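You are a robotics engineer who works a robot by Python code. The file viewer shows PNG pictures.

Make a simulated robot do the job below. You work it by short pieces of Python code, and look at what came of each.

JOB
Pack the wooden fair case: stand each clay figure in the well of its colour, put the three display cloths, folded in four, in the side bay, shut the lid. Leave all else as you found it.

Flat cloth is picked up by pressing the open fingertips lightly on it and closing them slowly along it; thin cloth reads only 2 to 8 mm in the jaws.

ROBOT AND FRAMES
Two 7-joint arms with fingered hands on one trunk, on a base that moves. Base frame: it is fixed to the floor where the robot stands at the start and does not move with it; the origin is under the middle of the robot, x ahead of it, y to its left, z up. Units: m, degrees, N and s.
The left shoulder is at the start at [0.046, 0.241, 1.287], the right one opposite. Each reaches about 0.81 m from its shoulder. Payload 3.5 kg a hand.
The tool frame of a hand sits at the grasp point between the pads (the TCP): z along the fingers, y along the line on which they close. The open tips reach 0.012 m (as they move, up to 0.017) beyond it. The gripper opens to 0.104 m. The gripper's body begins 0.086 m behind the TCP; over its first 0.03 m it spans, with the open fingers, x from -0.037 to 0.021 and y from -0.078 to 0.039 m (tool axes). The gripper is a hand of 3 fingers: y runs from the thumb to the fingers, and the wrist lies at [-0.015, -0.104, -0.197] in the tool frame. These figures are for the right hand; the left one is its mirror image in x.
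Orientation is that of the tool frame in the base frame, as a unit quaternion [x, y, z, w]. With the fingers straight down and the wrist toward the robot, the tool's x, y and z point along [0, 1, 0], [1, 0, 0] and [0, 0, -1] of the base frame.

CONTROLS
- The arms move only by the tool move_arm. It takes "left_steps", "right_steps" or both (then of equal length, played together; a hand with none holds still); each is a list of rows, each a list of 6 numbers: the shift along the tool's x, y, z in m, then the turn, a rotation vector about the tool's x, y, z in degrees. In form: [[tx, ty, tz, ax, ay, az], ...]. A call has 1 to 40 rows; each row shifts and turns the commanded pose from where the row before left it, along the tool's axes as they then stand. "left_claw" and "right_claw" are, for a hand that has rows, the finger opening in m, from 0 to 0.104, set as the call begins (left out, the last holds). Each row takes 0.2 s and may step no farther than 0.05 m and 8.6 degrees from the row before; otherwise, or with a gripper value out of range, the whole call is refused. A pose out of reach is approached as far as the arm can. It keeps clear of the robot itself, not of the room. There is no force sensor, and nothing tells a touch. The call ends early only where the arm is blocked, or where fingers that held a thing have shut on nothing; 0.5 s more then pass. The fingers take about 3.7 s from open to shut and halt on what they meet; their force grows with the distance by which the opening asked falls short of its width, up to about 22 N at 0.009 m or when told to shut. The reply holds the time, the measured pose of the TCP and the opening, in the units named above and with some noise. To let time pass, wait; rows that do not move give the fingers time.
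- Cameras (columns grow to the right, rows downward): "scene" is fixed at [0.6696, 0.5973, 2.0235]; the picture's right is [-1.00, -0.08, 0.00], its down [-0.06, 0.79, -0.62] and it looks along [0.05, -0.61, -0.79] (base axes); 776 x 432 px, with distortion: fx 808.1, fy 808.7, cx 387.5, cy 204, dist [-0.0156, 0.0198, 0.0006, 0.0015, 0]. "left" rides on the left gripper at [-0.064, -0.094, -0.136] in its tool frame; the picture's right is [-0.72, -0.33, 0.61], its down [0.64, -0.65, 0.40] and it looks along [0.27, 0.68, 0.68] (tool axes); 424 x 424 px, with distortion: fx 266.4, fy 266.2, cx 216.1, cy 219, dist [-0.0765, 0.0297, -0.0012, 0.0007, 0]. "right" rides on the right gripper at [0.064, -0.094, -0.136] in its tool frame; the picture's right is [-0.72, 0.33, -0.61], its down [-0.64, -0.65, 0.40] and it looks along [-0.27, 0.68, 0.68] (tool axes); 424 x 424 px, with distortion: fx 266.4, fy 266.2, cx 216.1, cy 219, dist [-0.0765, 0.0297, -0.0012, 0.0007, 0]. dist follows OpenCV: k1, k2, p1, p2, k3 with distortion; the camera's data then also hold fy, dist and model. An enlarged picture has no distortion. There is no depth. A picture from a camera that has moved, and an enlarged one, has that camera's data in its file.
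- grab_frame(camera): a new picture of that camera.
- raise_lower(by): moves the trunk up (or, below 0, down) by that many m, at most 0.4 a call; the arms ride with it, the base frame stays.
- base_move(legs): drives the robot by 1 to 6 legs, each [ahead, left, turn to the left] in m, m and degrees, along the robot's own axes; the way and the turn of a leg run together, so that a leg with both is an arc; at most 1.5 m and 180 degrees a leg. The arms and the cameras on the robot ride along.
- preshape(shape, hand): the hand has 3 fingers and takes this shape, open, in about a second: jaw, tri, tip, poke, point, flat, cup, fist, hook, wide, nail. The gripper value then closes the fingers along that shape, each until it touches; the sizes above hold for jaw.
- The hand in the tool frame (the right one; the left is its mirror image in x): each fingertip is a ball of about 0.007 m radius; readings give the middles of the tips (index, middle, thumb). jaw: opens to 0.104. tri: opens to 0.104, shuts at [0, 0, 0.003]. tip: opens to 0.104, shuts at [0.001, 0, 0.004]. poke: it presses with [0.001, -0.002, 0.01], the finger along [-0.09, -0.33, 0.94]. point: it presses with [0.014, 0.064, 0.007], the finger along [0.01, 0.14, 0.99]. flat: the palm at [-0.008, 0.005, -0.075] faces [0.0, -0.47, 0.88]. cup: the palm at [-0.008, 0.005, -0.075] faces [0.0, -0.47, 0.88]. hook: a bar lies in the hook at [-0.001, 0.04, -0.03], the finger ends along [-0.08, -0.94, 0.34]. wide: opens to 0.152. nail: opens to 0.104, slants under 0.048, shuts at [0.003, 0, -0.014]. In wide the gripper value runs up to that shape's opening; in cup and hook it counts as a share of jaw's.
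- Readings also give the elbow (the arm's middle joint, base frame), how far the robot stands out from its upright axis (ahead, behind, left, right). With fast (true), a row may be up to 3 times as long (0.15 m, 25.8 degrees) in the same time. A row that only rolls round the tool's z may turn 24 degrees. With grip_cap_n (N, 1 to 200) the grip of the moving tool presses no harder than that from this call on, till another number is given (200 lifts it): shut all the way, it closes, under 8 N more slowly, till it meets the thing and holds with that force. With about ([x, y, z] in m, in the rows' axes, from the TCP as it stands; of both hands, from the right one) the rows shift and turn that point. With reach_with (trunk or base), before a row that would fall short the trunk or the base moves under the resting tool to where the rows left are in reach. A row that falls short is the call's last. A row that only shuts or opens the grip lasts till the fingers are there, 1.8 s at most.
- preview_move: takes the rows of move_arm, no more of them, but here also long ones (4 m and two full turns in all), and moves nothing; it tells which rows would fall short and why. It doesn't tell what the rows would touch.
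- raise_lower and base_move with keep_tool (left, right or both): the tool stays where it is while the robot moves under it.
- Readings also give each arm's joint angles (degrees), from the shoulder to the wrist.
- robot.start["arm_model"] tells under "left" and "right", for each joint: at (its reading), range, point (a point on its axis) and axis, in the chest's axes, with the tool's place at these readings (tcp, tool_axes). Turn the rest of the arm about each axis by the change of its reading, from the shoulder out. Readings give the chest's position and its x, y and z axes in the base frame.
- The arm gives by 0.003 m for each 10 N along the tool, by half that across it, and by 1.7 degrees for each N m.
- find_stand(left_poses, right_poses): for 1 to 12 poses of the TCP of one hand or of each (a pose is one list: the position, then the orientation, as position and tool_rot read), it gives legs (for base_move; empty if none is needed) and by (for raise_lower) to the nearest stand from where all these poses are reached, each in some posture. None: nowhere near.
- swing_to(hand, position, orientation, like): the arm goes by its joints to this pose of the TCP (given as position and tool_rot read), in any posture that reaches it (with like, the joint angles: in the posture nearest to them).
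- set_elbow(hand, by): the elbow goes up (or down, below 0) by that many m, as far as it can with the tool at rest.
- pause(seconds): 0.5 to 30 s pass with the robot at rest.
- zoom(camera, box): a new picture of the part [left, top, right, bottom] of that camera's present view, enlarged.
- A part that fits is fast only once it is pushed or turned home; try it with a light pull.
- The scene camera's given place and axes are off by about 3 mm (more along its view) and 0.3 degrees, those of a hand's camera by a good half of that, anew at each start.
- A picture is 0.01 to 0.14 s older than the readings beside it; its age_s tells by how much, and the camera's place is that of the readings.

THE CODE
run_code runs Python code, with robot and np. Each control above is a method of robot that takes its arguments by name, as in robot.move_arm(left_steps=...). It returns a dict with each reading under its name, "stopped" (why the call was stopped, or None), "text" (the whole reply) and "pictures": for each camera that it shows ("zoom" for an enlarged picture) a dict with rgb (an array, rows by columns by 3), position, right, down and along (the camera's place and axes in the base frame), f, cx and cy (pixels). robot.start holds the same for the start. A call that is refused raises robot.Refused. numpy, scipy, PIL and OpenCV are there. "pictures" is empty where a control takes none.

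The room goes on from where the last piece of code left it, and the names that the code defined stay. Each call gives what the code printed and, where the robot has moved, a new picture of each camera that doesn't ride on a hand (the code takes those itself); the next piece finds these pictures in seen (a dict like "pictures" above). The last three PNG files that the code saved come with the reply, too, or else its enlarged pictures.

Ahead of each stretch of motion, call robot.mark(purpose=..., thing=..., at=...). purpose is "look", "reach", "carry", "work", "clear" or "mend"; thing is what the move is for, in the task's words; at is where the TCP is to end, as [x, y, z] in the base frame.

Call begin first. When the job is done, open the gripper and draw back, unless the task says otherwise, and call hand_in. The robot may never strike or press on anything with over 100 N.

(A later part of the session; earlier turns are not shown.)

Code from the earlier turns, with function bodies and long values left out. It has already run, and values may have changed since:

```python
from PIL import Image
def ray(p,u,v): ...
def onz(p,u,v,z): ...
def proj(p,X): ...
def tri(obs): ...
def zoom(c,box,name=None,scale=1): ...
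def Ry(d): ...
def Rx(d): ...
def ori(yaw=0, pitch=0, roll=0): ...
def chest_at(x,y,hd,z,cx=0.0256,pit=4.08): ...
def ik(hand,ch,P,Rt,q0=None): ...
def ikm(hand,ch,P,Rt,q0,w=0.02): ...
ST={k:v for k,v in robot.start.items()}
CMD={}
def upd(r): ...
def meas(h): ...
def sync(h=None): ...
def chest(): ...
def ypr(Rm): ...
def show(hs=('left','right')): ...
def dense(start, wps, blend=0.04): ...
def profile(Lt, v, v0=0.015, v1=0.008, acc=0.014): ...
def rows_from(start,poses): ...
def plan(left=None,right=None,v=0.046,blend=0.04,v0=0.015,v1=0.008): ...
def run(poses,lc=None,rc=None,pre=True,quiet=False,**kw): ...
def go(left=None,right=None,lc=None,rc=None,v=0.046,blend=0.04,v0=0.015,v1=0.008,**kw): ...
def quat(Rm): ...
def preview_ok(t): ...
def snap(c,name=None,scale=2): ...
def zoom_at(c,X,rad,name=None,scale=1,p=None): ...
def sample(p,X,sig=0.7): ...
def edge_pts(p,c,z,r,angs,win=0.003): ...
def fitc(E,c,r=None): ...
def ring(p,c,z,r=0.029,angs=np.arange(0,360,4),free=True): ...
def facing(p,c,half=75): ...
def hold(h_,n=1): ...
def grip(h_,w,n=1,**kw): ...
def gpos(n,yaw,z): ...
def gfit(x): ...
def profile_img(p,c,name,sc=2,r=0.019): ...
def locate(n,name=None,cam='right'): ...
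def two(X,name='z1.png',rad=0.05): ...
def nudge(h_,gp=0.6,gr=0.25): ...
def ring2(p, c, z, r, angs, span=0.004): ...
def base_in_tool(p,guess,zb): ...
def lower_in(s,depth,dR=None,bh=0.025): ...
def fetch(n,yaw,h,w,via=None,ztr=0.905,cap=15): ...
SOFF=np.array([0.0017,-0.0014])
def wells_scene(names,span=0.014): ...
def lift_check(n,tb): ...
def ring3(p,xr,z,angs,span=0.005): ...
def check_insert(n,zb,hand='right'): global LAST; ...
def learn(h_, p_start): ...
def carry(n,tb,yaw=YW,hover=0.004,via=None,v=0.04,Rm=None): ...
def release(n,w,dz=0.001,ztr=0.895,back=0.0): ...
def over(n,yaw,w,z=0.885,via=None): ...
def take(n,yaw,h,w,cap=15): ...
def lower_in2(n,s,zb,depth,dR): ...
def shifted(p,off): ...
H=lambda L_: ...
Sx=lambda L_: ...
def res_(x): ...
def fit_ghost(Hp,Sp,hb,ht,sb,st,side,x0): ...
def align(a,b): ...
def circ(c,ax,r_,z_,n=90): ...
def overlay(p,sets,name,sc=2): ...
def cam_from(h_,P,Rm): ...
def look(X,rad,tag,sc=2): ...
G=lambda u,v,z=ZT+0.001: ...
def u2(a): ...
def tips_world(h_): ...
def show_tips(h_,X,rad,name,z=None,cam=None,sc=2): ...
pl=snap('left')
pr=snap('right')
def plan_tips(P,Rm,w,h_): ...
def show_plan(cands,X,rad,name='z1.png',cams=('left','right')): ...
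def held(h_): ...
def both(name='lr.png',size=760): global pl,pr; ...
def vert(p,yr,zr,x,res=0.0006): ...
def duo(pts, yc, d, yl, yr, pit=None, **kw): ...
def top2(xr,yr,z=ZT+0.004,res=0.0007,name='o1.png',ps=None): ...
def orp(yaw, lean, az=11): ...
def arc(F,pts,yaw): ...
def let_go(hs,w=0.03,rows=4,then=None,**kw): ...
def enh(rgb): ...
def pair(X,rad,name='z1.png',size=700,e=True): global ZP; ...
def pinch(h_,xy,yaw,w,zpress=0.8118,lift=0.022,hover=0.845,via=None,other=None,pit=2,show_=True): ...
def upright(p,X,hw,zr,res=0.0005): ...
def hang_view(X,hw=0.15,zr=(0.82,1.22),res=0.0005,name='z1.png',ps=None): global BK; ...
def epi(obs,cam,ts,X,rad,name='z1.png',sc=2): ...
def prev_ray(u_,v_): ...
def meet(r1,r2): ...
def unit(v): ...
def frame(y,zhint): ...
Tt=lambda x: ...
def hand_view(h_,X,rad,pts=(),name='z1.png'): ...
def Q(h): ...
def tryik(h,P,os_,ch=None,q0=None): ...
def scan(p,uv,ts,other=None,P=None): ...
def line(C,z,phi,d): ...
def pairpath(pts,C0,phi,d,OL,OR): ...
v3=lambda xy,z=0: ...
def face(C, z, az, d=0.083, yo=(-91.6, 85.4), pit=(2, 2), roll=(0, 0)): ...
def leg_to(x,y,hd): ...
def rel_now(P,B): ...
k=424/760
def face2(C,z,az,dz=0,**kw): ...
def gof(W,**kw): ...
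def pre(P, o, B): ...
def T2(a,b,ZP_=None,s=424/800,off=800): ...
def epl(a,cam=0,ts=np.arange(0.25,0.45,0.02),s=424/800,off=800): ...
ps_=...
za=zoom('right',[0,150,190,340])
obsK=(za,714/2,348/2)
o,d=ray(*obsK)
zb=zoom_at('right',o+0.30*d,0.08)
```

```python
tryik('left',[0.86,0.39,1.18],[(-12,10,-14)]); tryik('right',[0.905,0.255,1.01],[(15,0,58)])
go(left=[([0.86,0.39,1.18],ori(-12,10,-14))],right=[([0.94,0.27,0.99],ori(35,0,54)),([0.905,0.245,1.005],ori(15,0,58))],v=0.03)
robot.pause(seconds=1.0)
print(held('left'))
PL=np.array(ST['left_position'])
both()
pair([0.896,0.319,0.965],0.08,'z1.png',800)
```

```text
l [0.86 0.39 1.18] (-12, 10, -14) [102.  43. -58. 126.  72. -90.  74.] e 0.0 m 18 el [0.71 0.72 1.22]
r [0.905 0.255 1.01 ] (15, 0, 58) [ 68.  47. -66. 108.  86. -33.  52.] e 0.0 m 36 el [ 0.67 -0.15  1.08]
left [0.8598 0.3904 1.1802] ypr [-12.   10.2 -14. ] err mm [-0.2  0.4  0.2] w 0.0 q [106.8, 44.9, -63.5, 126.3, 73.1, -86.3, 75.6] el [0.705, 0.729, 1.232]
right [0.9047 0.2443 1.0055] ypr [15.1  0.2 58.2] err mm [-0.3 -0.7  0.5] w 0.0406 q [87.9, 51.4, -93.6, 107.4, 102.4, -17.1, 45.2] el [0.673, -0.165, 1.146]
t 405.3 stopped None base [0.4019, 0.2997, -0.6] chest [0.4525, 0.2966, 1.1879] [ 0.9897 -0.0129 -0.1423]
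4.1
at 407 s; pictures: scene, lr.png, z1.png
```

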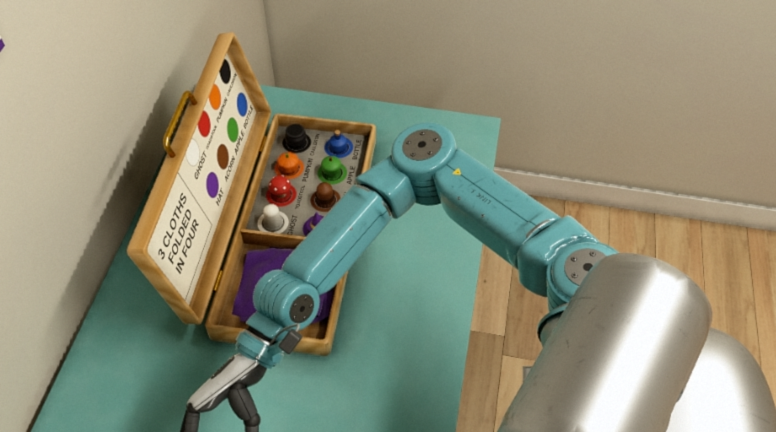

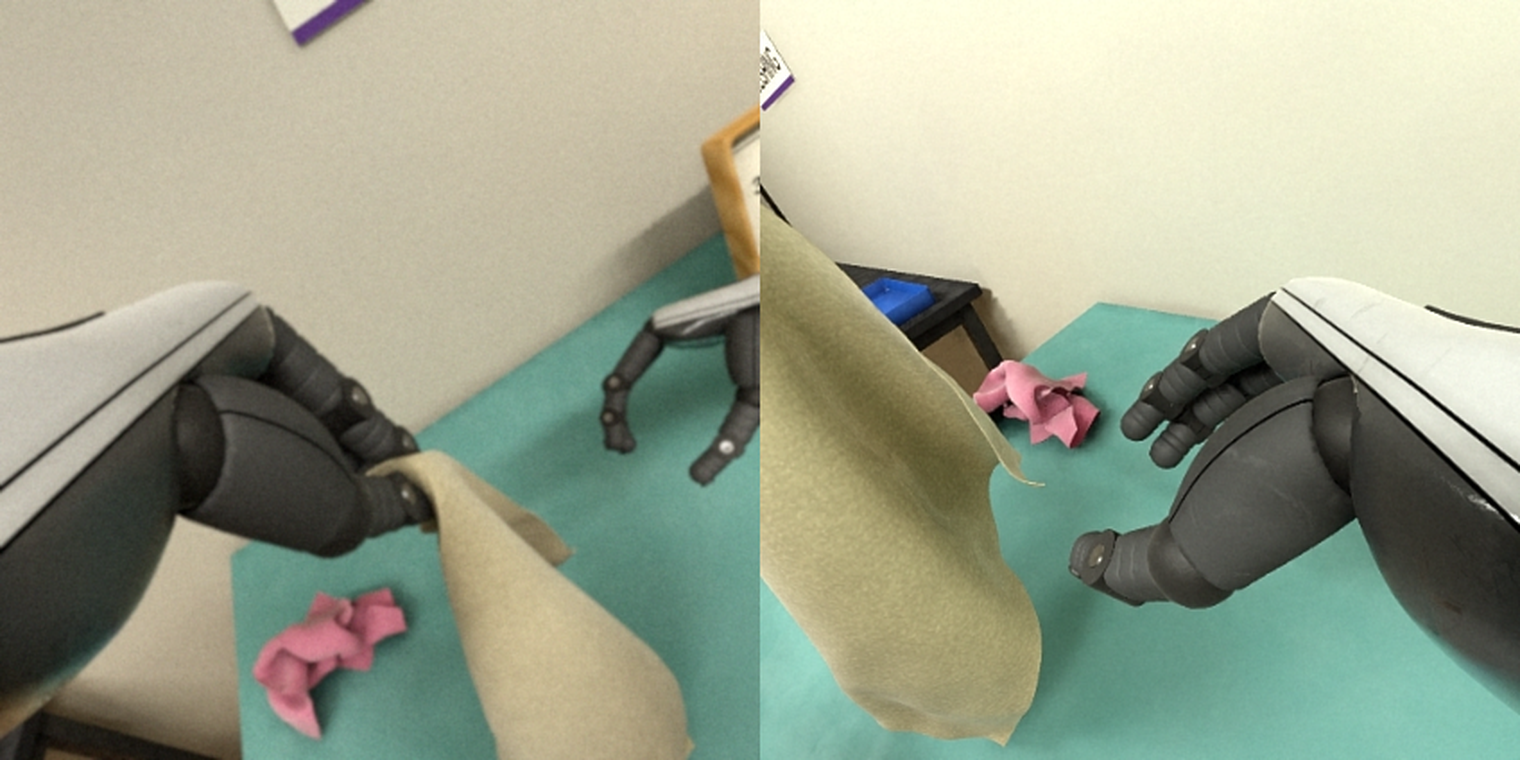

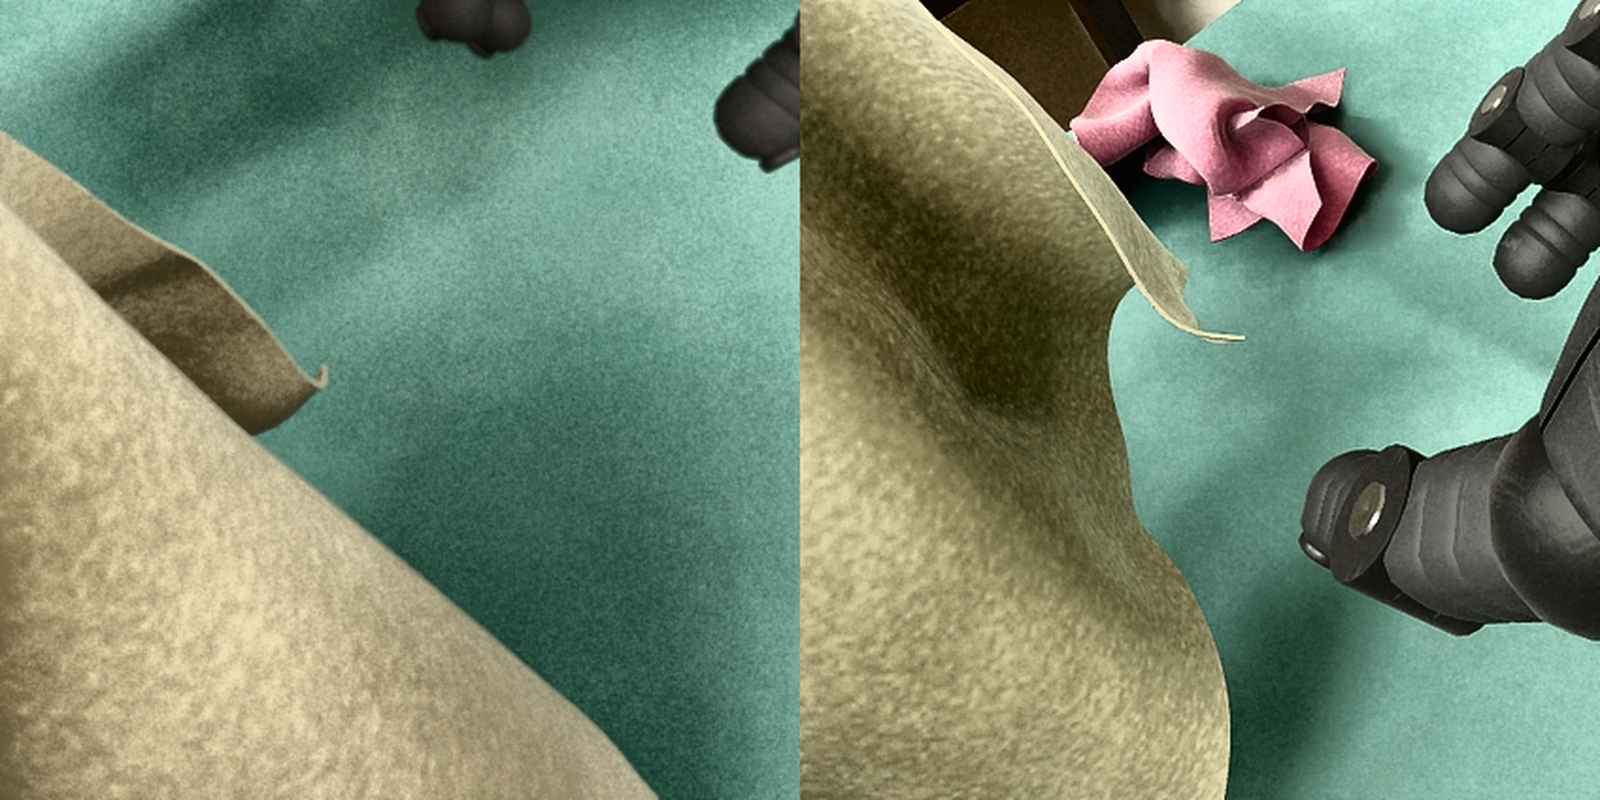

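```python
print('tip',T2((324,366),(1245,338)))
print('bend',T2((320,385),(1195,332)))
print('hem',T2((265,430),(1188,272)))
for a in [(1140,285),(1085,195),(1030,110)]:
    print(a); epl(a,1,np.arange(0.215,0.26,0.01))
print(np.linalg.norm(T2((324,366),(1245,338))[0]-PL))
```

```text
tip (array([0.911 , 0.3253, 0.9625]), [0.0, 0.0])
bend (array([0.9043, 0.3301, 0.9702]), [0.0001, 0.0001])
hem (array([0.9111, 0.3449, 0.969 ]), [0.0056, 0.0056])
(1140, 285)
   [0.892 0.307 1.007] [414. 274.]
   [0.895 0.315 1.001] [379. 303.]
   [0.898 0.323 0.995] [345. 331.]
   [0.9   0.33  0.989] [313. 358.]
   [0.903 0.338 0.984] [281. 385.]
(1085, 195)
   [0.896 0.316 1.022] [343. 248.]
   [0.899 0.325 1.017] [305. 277.]
   [0.902 0.333 1.012] [269. 305.]
   [0.905 0.341 1.007] [233. 332.]
   [0.908 0.349 1.002] [199. 358.]
(1030, 110)
   [0.9   0.324 1.038] [280. 219.]
   [0.903 0.333 1.034] [240. 248.]
   [0.906 0.341 1.029] [201. 276.]
   [0.909 0.349 1.025] [162. 303.]
   [0.912 0.358 1.021] [126. 329.]
0.23292217584420757
at 407 s; pictures: none, as the robot has not moved
```

```python
robot.mark(purpose='reach',thing='cream display cloth',at=[0.906,0.349,0.982])
O=ori(8,0,58)
go(right=[([0.909,0.305,0.995],O),([0.906,0.349,0.982],O)],v=0.02,v1=0.006,blend=0.02)
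pair([0.905,0.345,0.98],0.06,'z1.png',700)
grip('right',0.0,grip_cap_n=22,quiet=True)
if ST['right_gripper_width']>0.008: grip('right',0.0,quiet=True)
print(held('left'),held('right'),ST['right_fingertips'],np.linalg.norm(CMD['left'][0]-CMD['right'][0]))
both()
```

```text
right [0.9059 0.3482 0.9822] ypr [ 8.1 -0.  57.9] err mm [-0.1 -0.8  0.2] w 0.0406 q [76.0, 34.6, -83.8, 107.8, 41.1, -28.2, 102.4] el [0.713, -0.095, 1.087]
t 408.4 stopped None base [0.4019, 0.2997, -0.6] chest [0.4528, 0.2966, 1.1873] [ 0.9897 -0.0129 -0.1429]
4.1 13.4 [[0.0063, 0.0012, 0.0033], [-0.0141, 0.0033, 0.0053], [-0.0013, -0.0111, 0.0047]] 0.2073668247333695
at 411 s; pictures: scene, z1.png, lr.png
```

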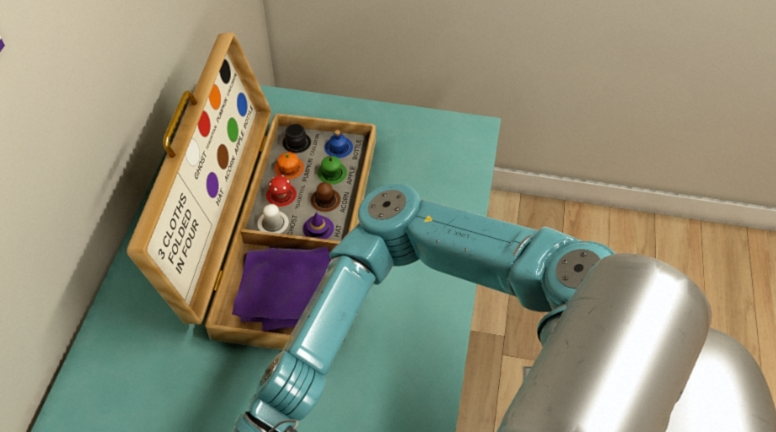

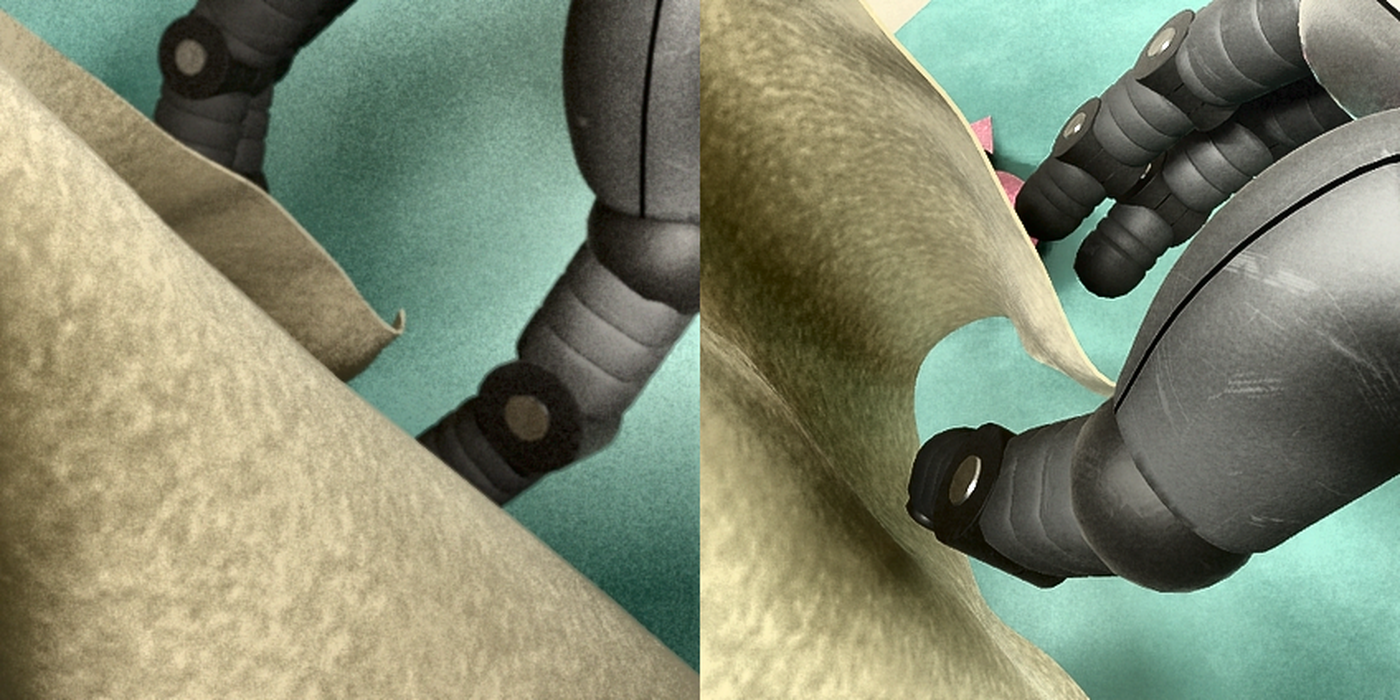

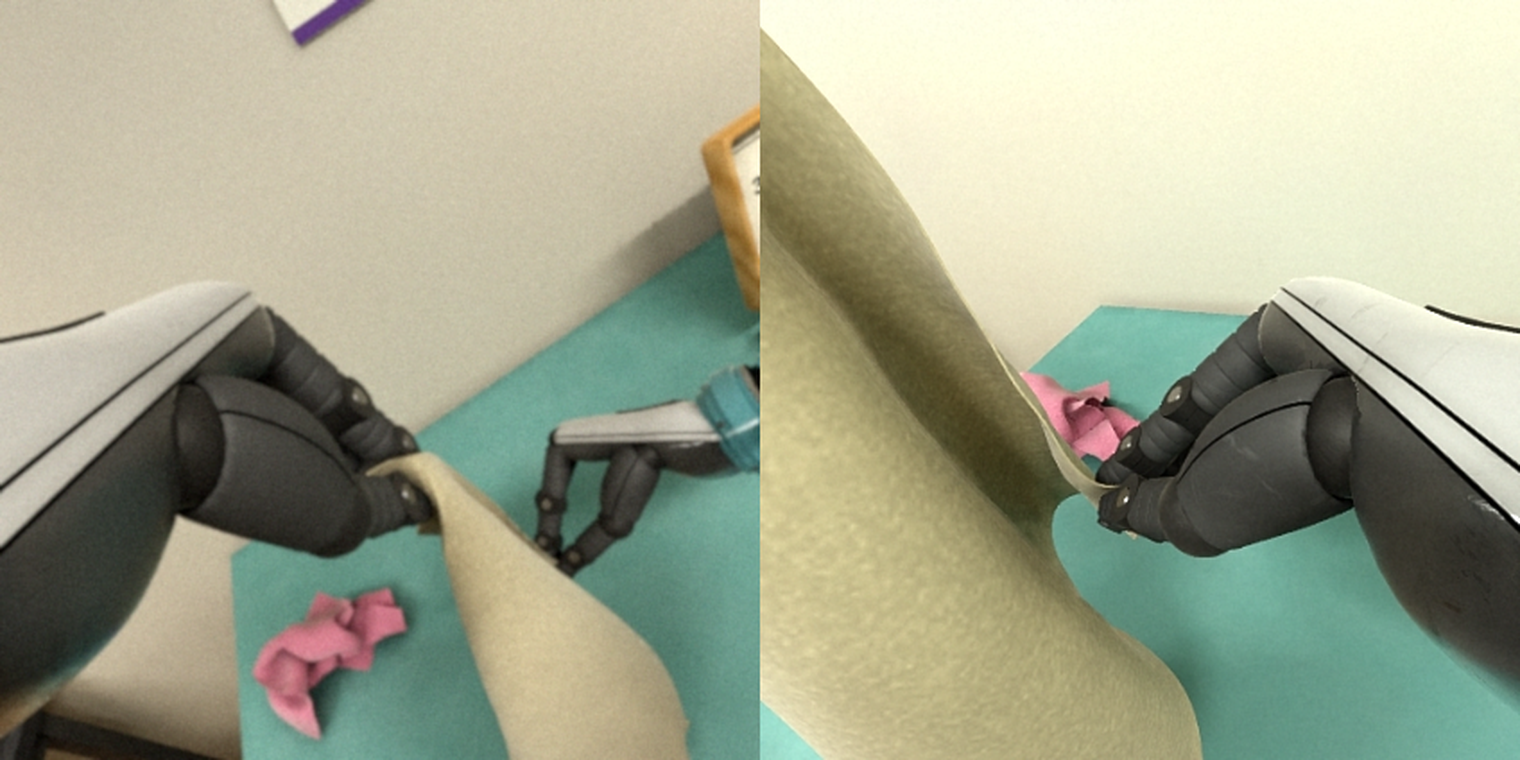

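```python
pair([0.905,0.347,0.98],0.04,'z1.png',800)
pz=shifted(zoom('scene',[190,220,370,350],'z2.png',2),SOFF)
```

```text
at 412 s; pictures: z1.png, z2.png
```

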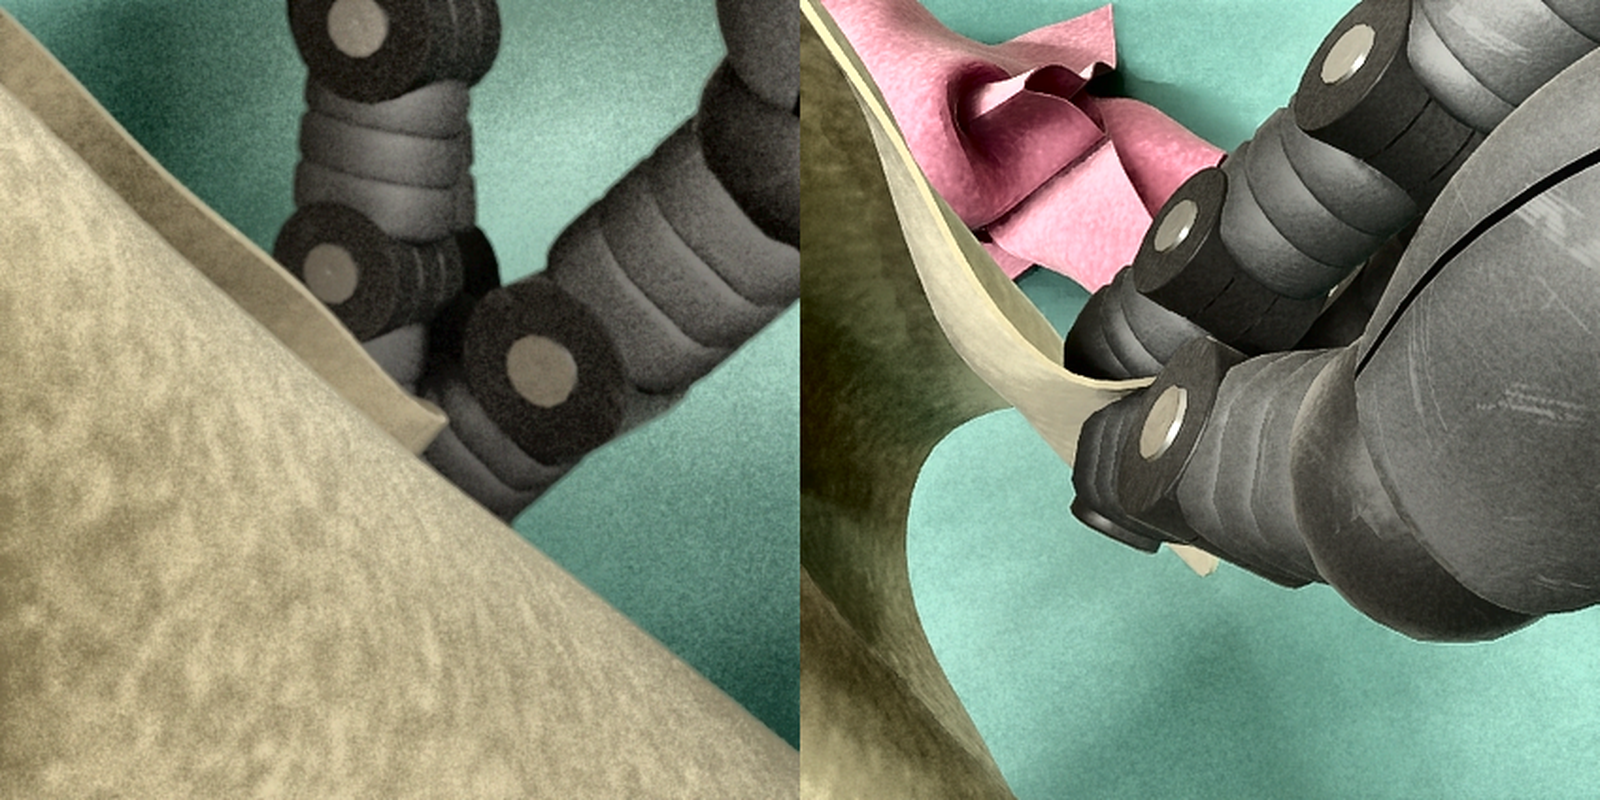

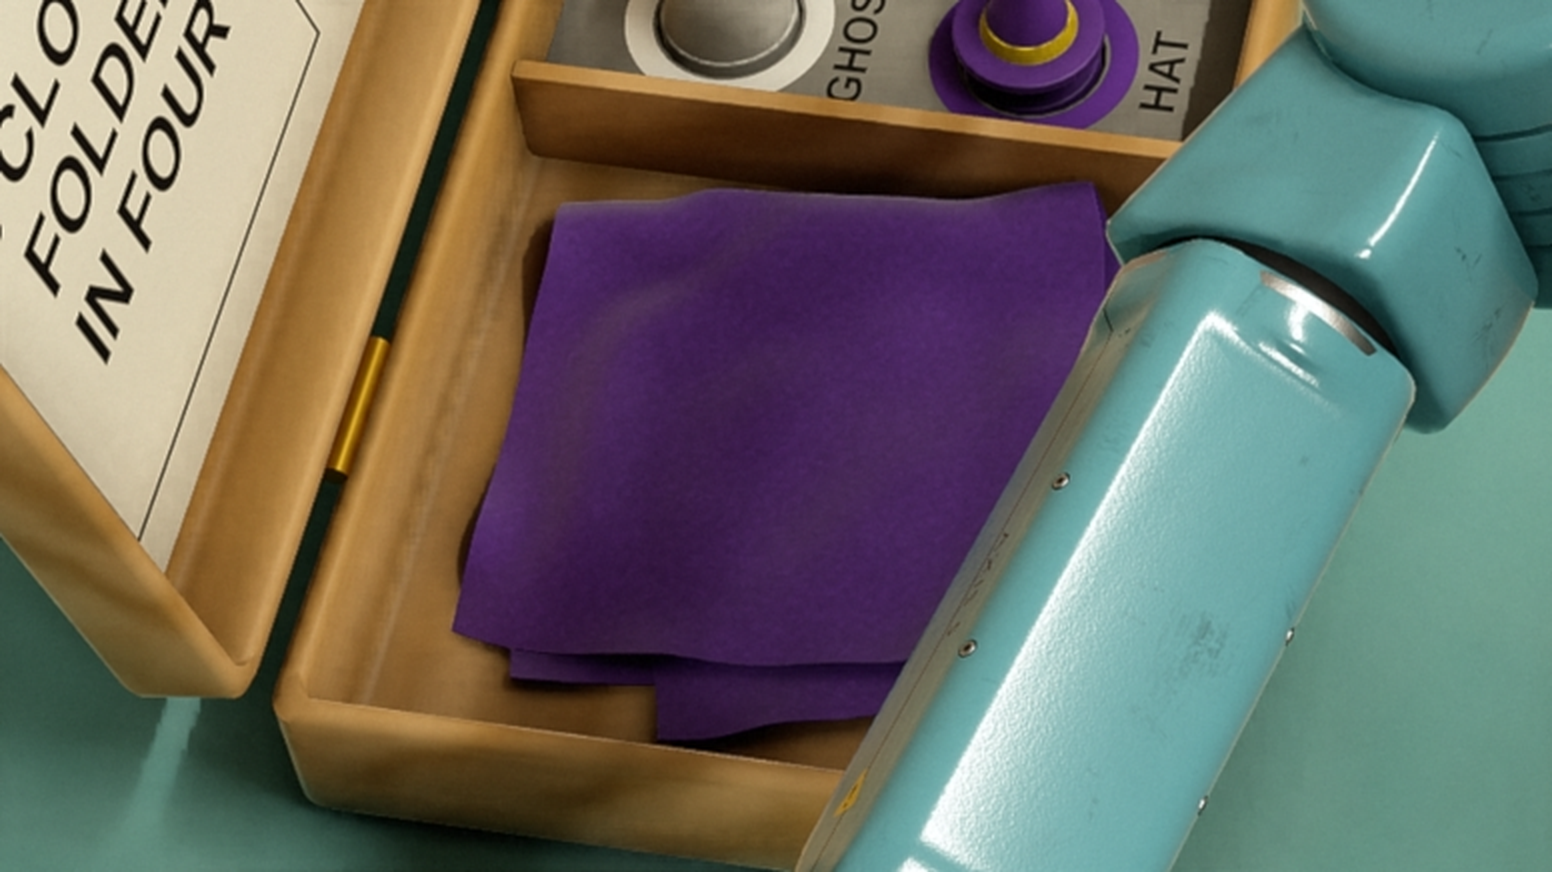

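```python
phi=-80; C0=np.array([1.0,0.27]); OL=ori(-18,3,-15); OR=ori(36,3,15)
for s_,z in [(0,1.09),(0.24,0.875),(0.08,0.83)]:
    a,b=line(C0-s_*u2(phi+90),z,phi,0.22); tryik('left',a,[(-18,3,-15),(-28,3,-15)]); tryik('right',b,[(36,3,15)])
a,b=line(C0,1.095,phi,0.215)
robot.mark(purpose='work',thing='cream display cloth',at=list(b))
go(left=[(a,OL)],right=[([0.955,0.27,1.01],ori(20,1,42)),(b,OR)],v=0.028,blend=0.06)
robot.pause(seconds=0.5)
print(held('left'),held('right'))
both()
```

```text
l [0.981 0.378 1.09 ] (-18, 3, -15) [ 95.  36. -70.  96.  72. -70.  48.] e 0.0 m 45 el [0.74 0.69 1.18]
l [0.981 0.378 1.09 ] (-28, 3, -15) [ 93.  36. -66.  92.  79. -69.  33.] e 0.0 m 46 el [0.74 0.69 1.17]
r [1.019 0.162 1.09 ] (36, 3, 15) [ 94.  33. -65.  72.  91. -70.   6.] e 0.0 m 45 el [ 0.74 -0.09  1.18]
l [0.745 0.337 0.875] (-18, 3, -15) [ 65.  41. -92. 142.  17. -77.  91.] e 0.0 m 2 el [0.68 0.71 1.05]
l [0.745 0.337 0.875] (-28, 3, -15) [ 66.  45. -90. 140.  23. -67.  79.] e 0.0 m 4 el [0.67 0.73 1.06]
r [0.783 0.12  0.875] (36, 3, 15) [  84.   71. -103.  131.   55.  -32.   41.] e 0.0 m 13 el [ 0.58 -0.22  1.15]
l [0.902 0.364 0.83 ] (-18, 3, -15) [ 67.  41. -85. 108.  33. -50.  69.] e 0.0 m 36 el [0.69 0.71 1.06]
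l [0.902 0.364 0.83 ] (-28, 3, -15) [ 69.  41. -86. 105.  45. -42.  53.] e 0.0 m 39 el [0.69 0.71 1.07]
r [0.94  0.148 0.83 ] (36, 3, 15) [ 73.  46. -86.  90.  82. -34.   9.] e 0.0 m 54 el [ 0.68 -0.14  1.09]
left [0.9812 0.3755 1.0951] ypr [-17.8   3.1 -15.2] err mm [-0.1 -0.4  0.1] w 0.0 q [95.2, 35.6, -68.7, 96.1, 71.6, -71.1, 48.4] el [0.738, 0.687, 1.182]
right [1.0186 0.1633 1.0951] ypr [36.   2.7 15. ] err mm [-0.1 -0.8  0.1] w 0.0 q [108.8, 34.9, -90.3, 71.6, 109.8, -58.1, 3.0] el [0.727, -0.096, 1.234]
t 414.4 stopped None base [0.4019, 0.2997, -0.6] chest [0.4524, 0.2965, 1.188] [ 0.9898 -0.0128 -0.1421]
4.1 6.1
at 415 s; pictures: scene, lr.png
```

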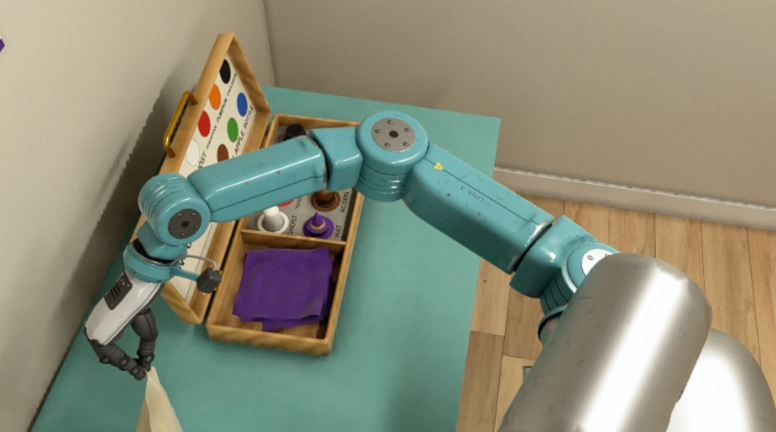

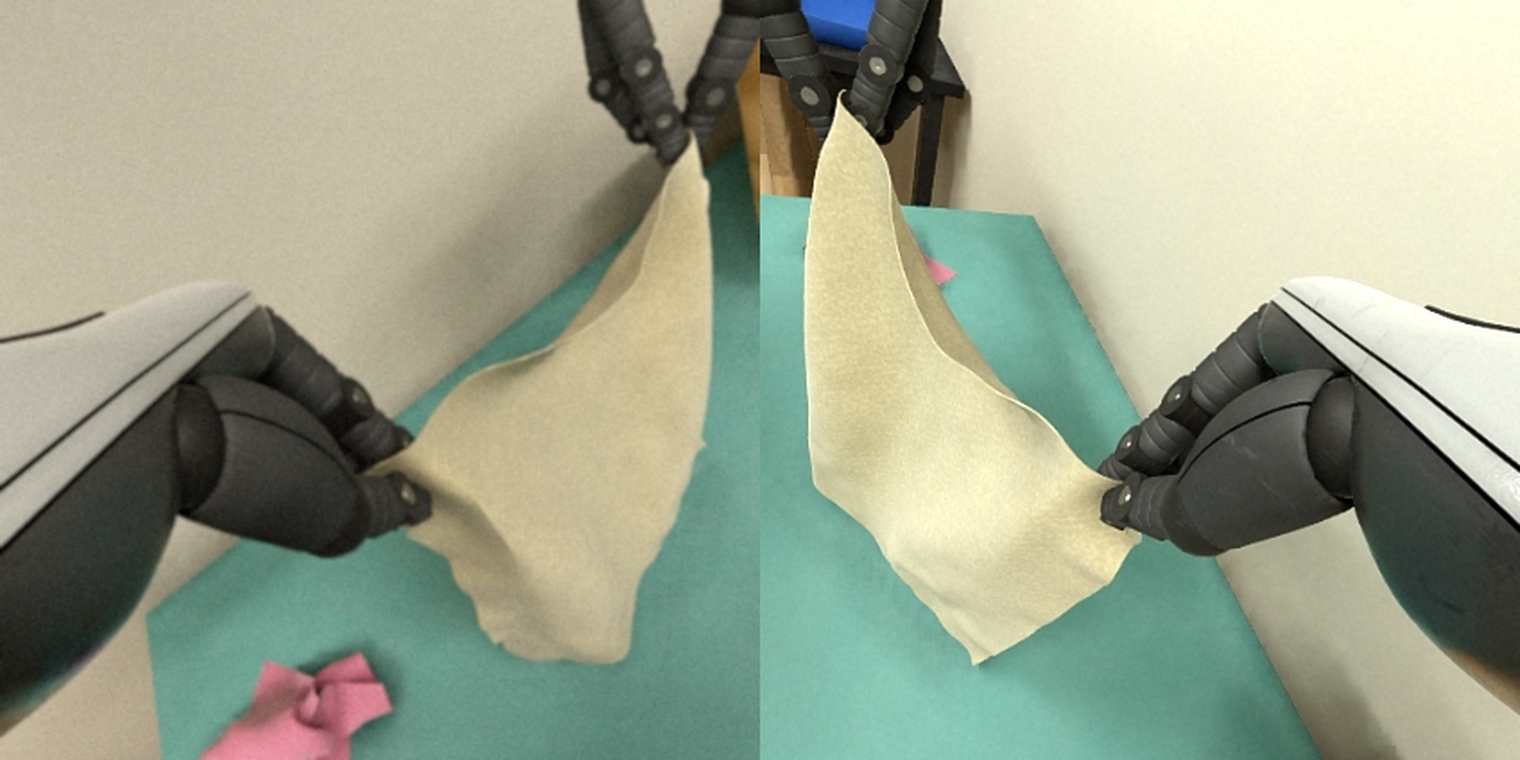

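```python
print('BR',tri([(pl,705*k,447*k),(pr,215*k,664*k)]))
El=np.array([(385,462),(410,445),(440,405),(470,378),(500,366),(530,357),(555,342),(590,323),(615,305),(637,280),(645,240),(660,205),(678,165),(693,133)])*k
Er=np.array([(345,478),(320,462),(300,437),(275,410),(245,395),(215,375),(180,350),(160,325),(146,290),(136,250),(131,200),(125,160),(105,130),(83,92)])*k
def densify(E,n=300):
    s_=np.r_[0,np.cumsum(np.linalg.norm(np.diff(E,axis=0),axis=1))]; t=np.linspace(0,s_[-1],n); return np.c_[np.interp(t,s_,E[:,0]),np.interp(t,s_,E[:,1])]
print(CMD['left'][0],CMD['right'][0],pl['position'],pr['position'])
Dr=densify(Er); out=[]
for e in El:
    r1=ray(pl,*e); best=min(((meet(r1,ray(pr,*q))) for q in Dr),key=lambda m:m[1][0]+ (1 if not(0.9<m[0][0]<1.1 and 1.03<m[0][2]<1.13) else 0))
    out.append(best[0]); print(best[0].round(3),best[1])
```

```text
BR (array([0.997 , 0.1553, 0.814 ]), [0.0037, 0.0037])
[0.9813 0.3759 1.095 ] [1.0187 0.1641 1.095 ] [0.8756 0.3806 1.239 ] [0.9204 0.1271 1.2383]
[0.978 0.375 1.118] [0.0001, 0.0001]
[0.982 0.365 1.11 ] [0.0, 0.0]
[0.977 0.349 1.12 ] [0.0, 0.0]
[0.982 0.333 1.114] [0.0, 0.0]
[0.982 0.321 1.108] [0.0, 0.0]
[0.98  0.308 1.101] [0.0, 0.0]
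[0.978 0.297 1.1  ] [0.0, 0.0]
[1.006 0.25  1.053] [0.0, 0.0]
[0.99  0.25  1.072] [0.0, 0.0]
[0.981 0.244 1.086] [0.0, 0.0]
[0.992 0.223 1.088] [0.0, 0.0]
[0.994 0.209 1.096] [0.0, 0.0]
[0.998 0.189 1.102] [0.0, 0.0]
[1.004 0.168 1.104] [0.0, 0.0]
at 415 s; pictures: none, as the robot has not moved
```

```python
C0=np.array([1.005,0.27]); OL=ori(-30,0,-20)
pp=pairpath([(0.005,1.085),(0.025,1.06),(0.11,0.97),(0.185,0.912),(0.24,0.886)],C0,phi,0.238,OL,OR)
robot.mark(purpose='work',thing='cream display cloth',at=list(pp['right'][-1][0]))
go(**pp,v=0.026,blend=0.04,v0=0.01)
print(held('left'),held('right'))
both()
top2((0.7,1.1),(0.05,0.5),0.802,0.0006,ps=[pl,pr])
```

```text
left [0.7479 0.3445 0.8864] ypr [-30.1   0.5 -20.2] err mm [-0.1 -1.   0.4] w 0.0 q [60.1, 49.3, -79.1, 138.5, 36.1, -60.5, 68.2] el [0.654, 0.745, 1.053]
right [0.7889 0.1105 0.8862] ypr [35.9  2.9 15. ] err mm [-0.4 -0.6  0.2] w 0.0 q [89.7, 72.4, -107.0, 130.4, 61.6, -31.2, 36.4] el [0.581, -0.225, 1.158]
t 419.3 stopped None base [0.4019, 0.2997, -0.6] chest [0.453, 0.2965, 1.1865] [ 0.9896 -0.0128 -0.1435]
4.4 6.1
at 419 s; pictures: scene, lr.png, o1.png
```

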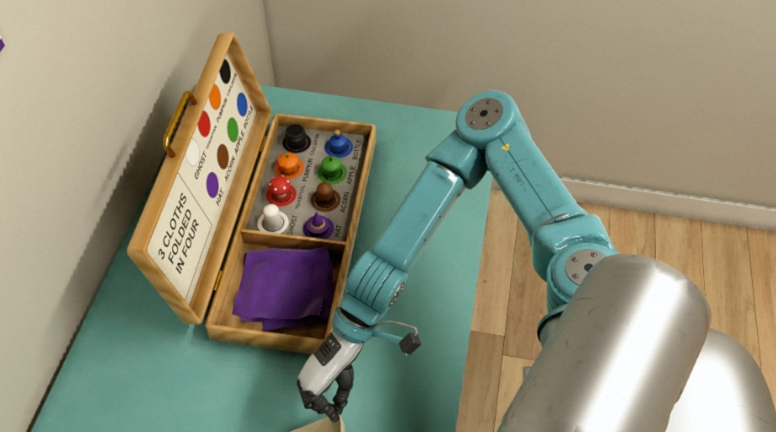

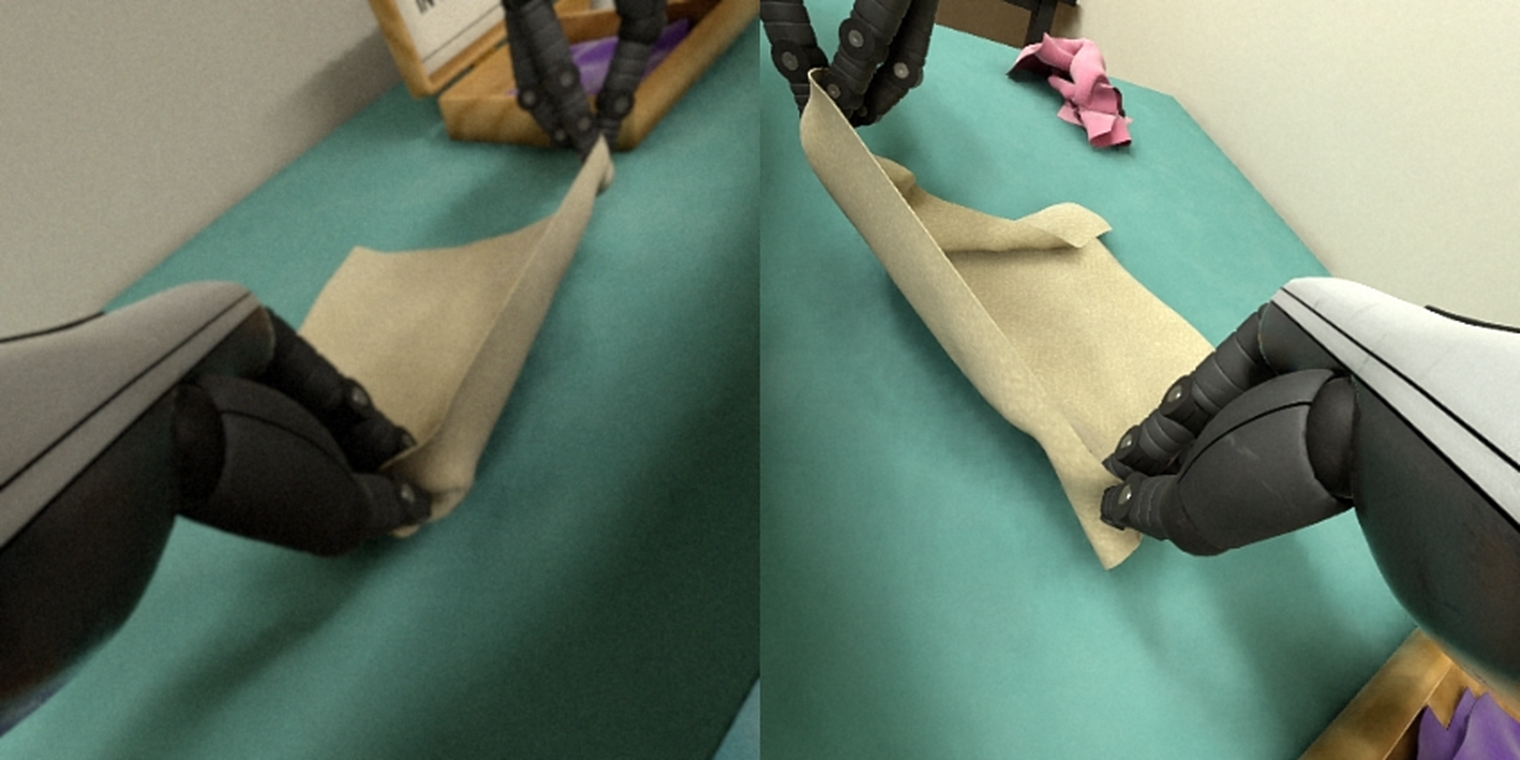

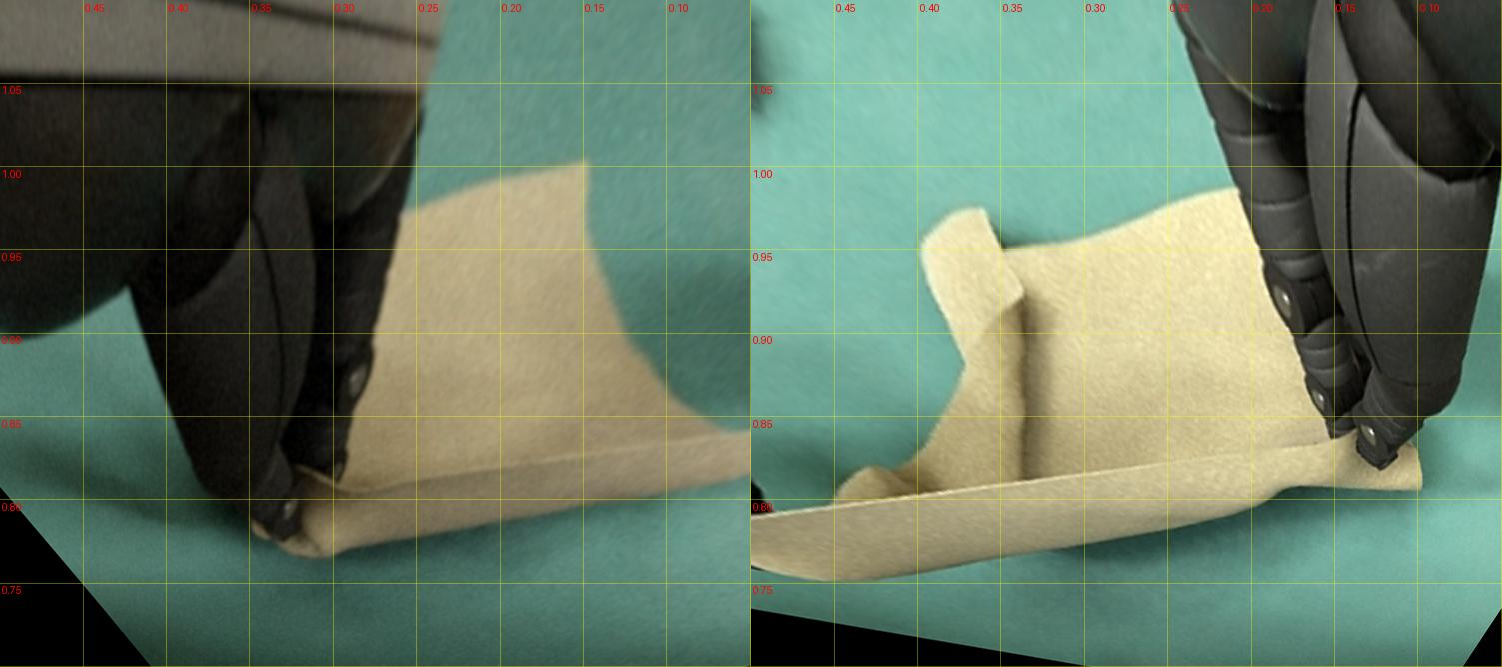

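```python
robot.mark(purpose='mend',thing='cream display cloth',at=[1.0,0.15,1.115])
OL=ori(-8,3,-15); OR=ori(28,3,15)
pp=pairpath([(0.15,0.99),(0.03,1.115)],C0,phi,0.244,OL,OR)
go(**pp,v=0.04,blend=0.06,v0=0.012,v1=0.02)
robot.pause(seconds=0.8)
print(held('left'),held('right'))
both()
```

```text
left [0.9539 0.3849 1.1149] ypr [ -7.9   3.1 -15. ] err mm [-0.4 -0.  -0.1] w 0.0 q [92.4, 35.6, -60.5, 105.8, 63.8, -84.4, 62.3] el [0.738, 0.689, 1.171]
right [0.9962 0.1442 1.1155] ypr [28.1  2.9 15.1] err mm [-0.4 -0.4  0.5] w 0.0 q [112.8, 42.0, -90.9, 83.7, 102.8, -57.7, 18.6] el [0.703, -0.128, 1.244]
t 421.8 stopped None base [0.4019, 0.2997, -0.6] chest [0.453, 0.2966, 1.186] [ 0.9895 -0.0129 -0.1439]
3.6 6.1
at 423 s; pictures: scene, lr.png
```

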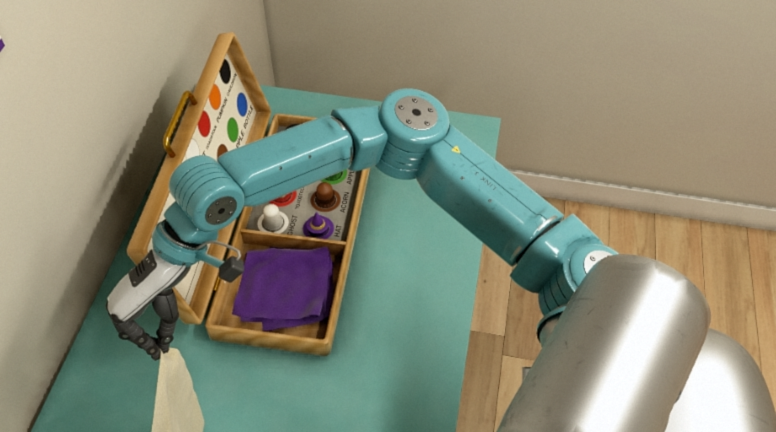

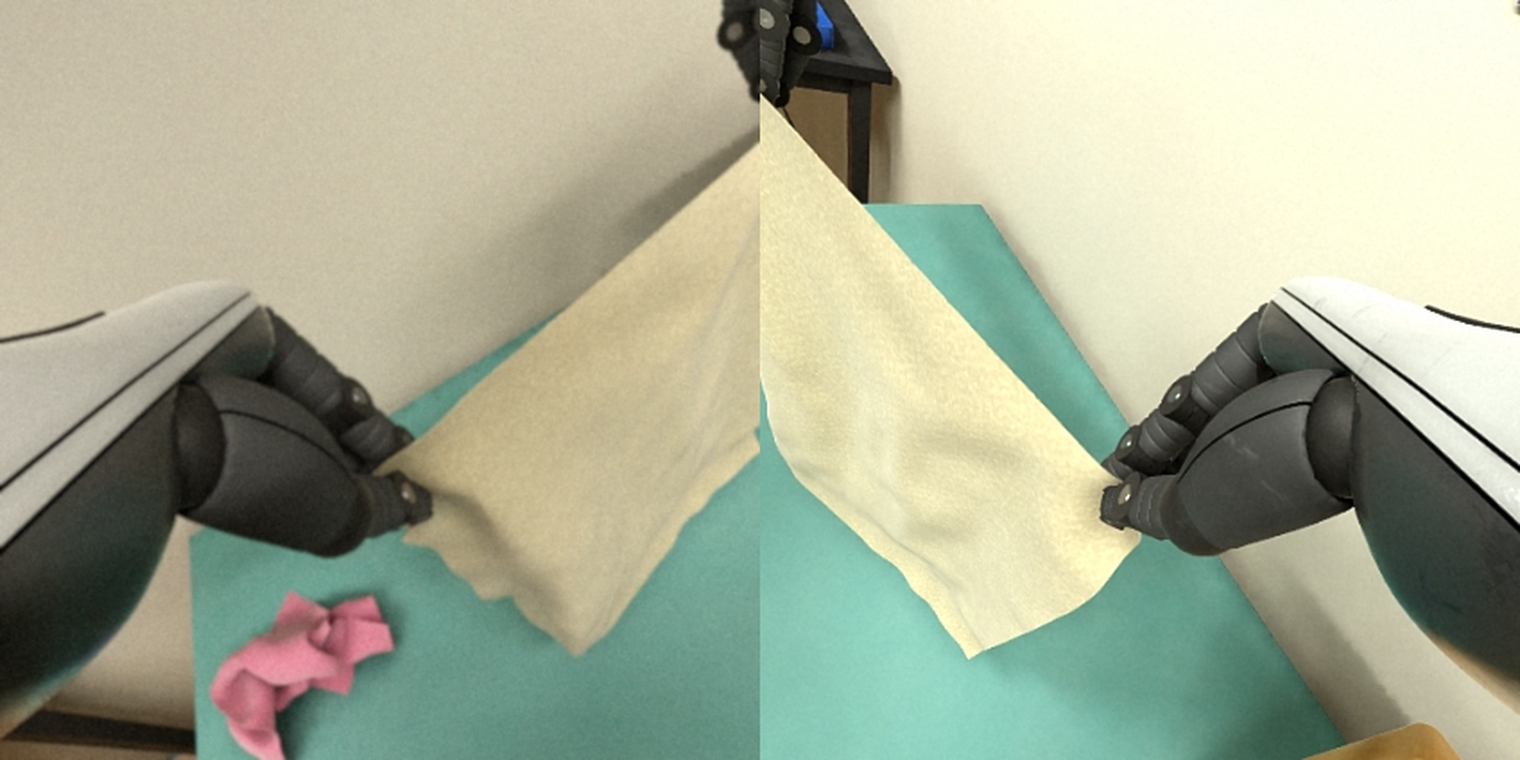

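```python
za=zoom('left',[200,260,350,410]); Image.fromarray(enh(za['rgb'])).resize((848,848),Image.LANCZOS).save('z1.png')
for z in (0.83,0.845,0.86):
    print(z,'bend',onz(pl,578*k,657*k,z),'notch',onz(pl,510*k,600*k,z),'tip',onz(pl,480*k,598*k,z),'BR',onz(pr,209*k,659*k,z))
```

```text
0.83 bend [0.9347 0.369  0.83  ] notch [0.9998 0.3873 0.83  ] tip [1.0164 0.4083 0.83  ] BR [0.9778 0.1452 0.83  ]
0.845 bend [0.9317 0.3691 0.845 ] notch [0.9945 0.3868 0.845 ] tip [1.0105 0.407  0.845 ] BR [0.9748 0.1443 0.845 ]
0.86 bend [0.9287 0.3692 0.86  ] notch [0.9893 0.3862 0.86  ] tip [1.0046 0.4057 0.86  ] BR [0.9718 0.1435 0.86  ]
at 424 s; pictures: z1.png
```

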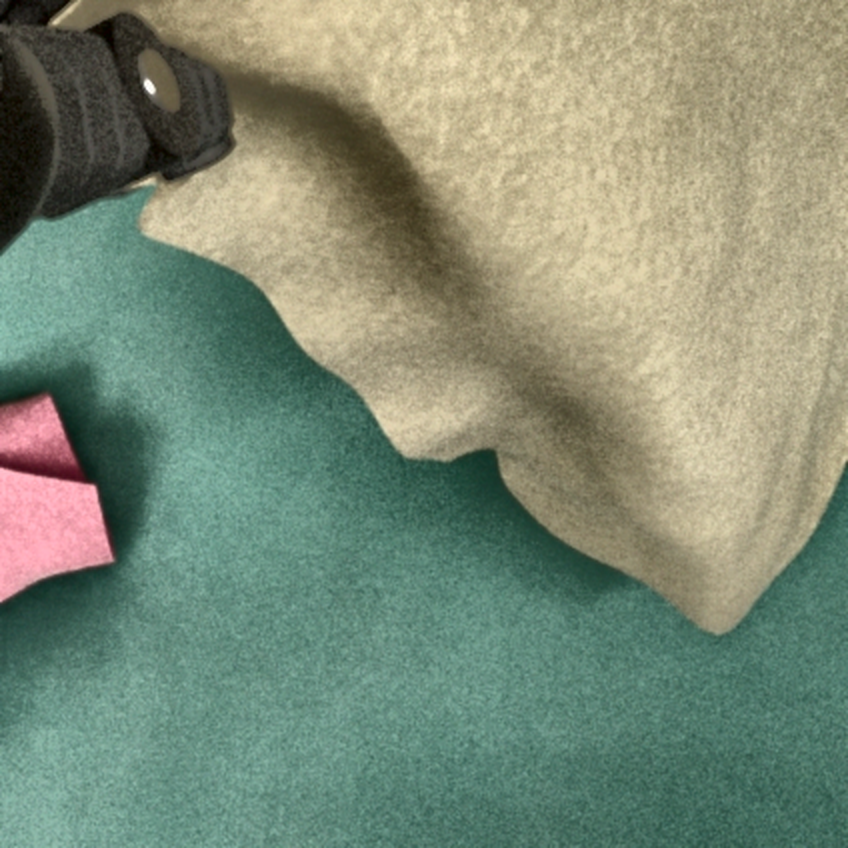

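```python
def duo2(C,z,phi,d,dz,OL,OR):
    a,b=line(C,z,phi,d); a[2]+=dz/2; b[2]-=dz/2; return (a,OL),(b,OR)
OL=ori(4,3,-15)
W=[duo2([1.0,0.305],1.10,phi,0.242,-0.025,OL,OR)]
gof(W,v=0.02,quiet=True)
W=[duo2([0.995,0.295],1.058,phi,0.242,-0.02,OL,OR),duo2([0.965,0.235],1.035,phi,0.242,-0.018,ori(0,3,-15),OR)]
gof(W,v=0.018,v0=0.01,v1=0.01,blend=0.015)
both()
```

```text
held 3.9 6.1
left [0.9438 0.3537 1.0261] ypr [  0.2   3.2 -15. ] err mm [-0.2 -0.5  0.1] w 0.0 q [83.4, 32.1, -68.0, 111.9, 47.2, -84.3, 78.9] el [0.741, 0.671, 1.126]
right [0.9857 0.1148 1.0447] ypr [28.1  3.1 15.1] err mm [-0.3 -1.   0.7] w 0.0 q [106.3, 48.9, -94.2, 90.3, 99.5, -49.6, 16.6] el [0.685, -0.155, 1.213]
t 428.0 stopped None base [0.4019, 0.2997, -0.6] chest [0.4526, 0.2965, 1.1875] [ 0.9897 -0.0128 -0.1426]
held 4.4 6.1
at 428 s; pictures: scene, lr.png
```

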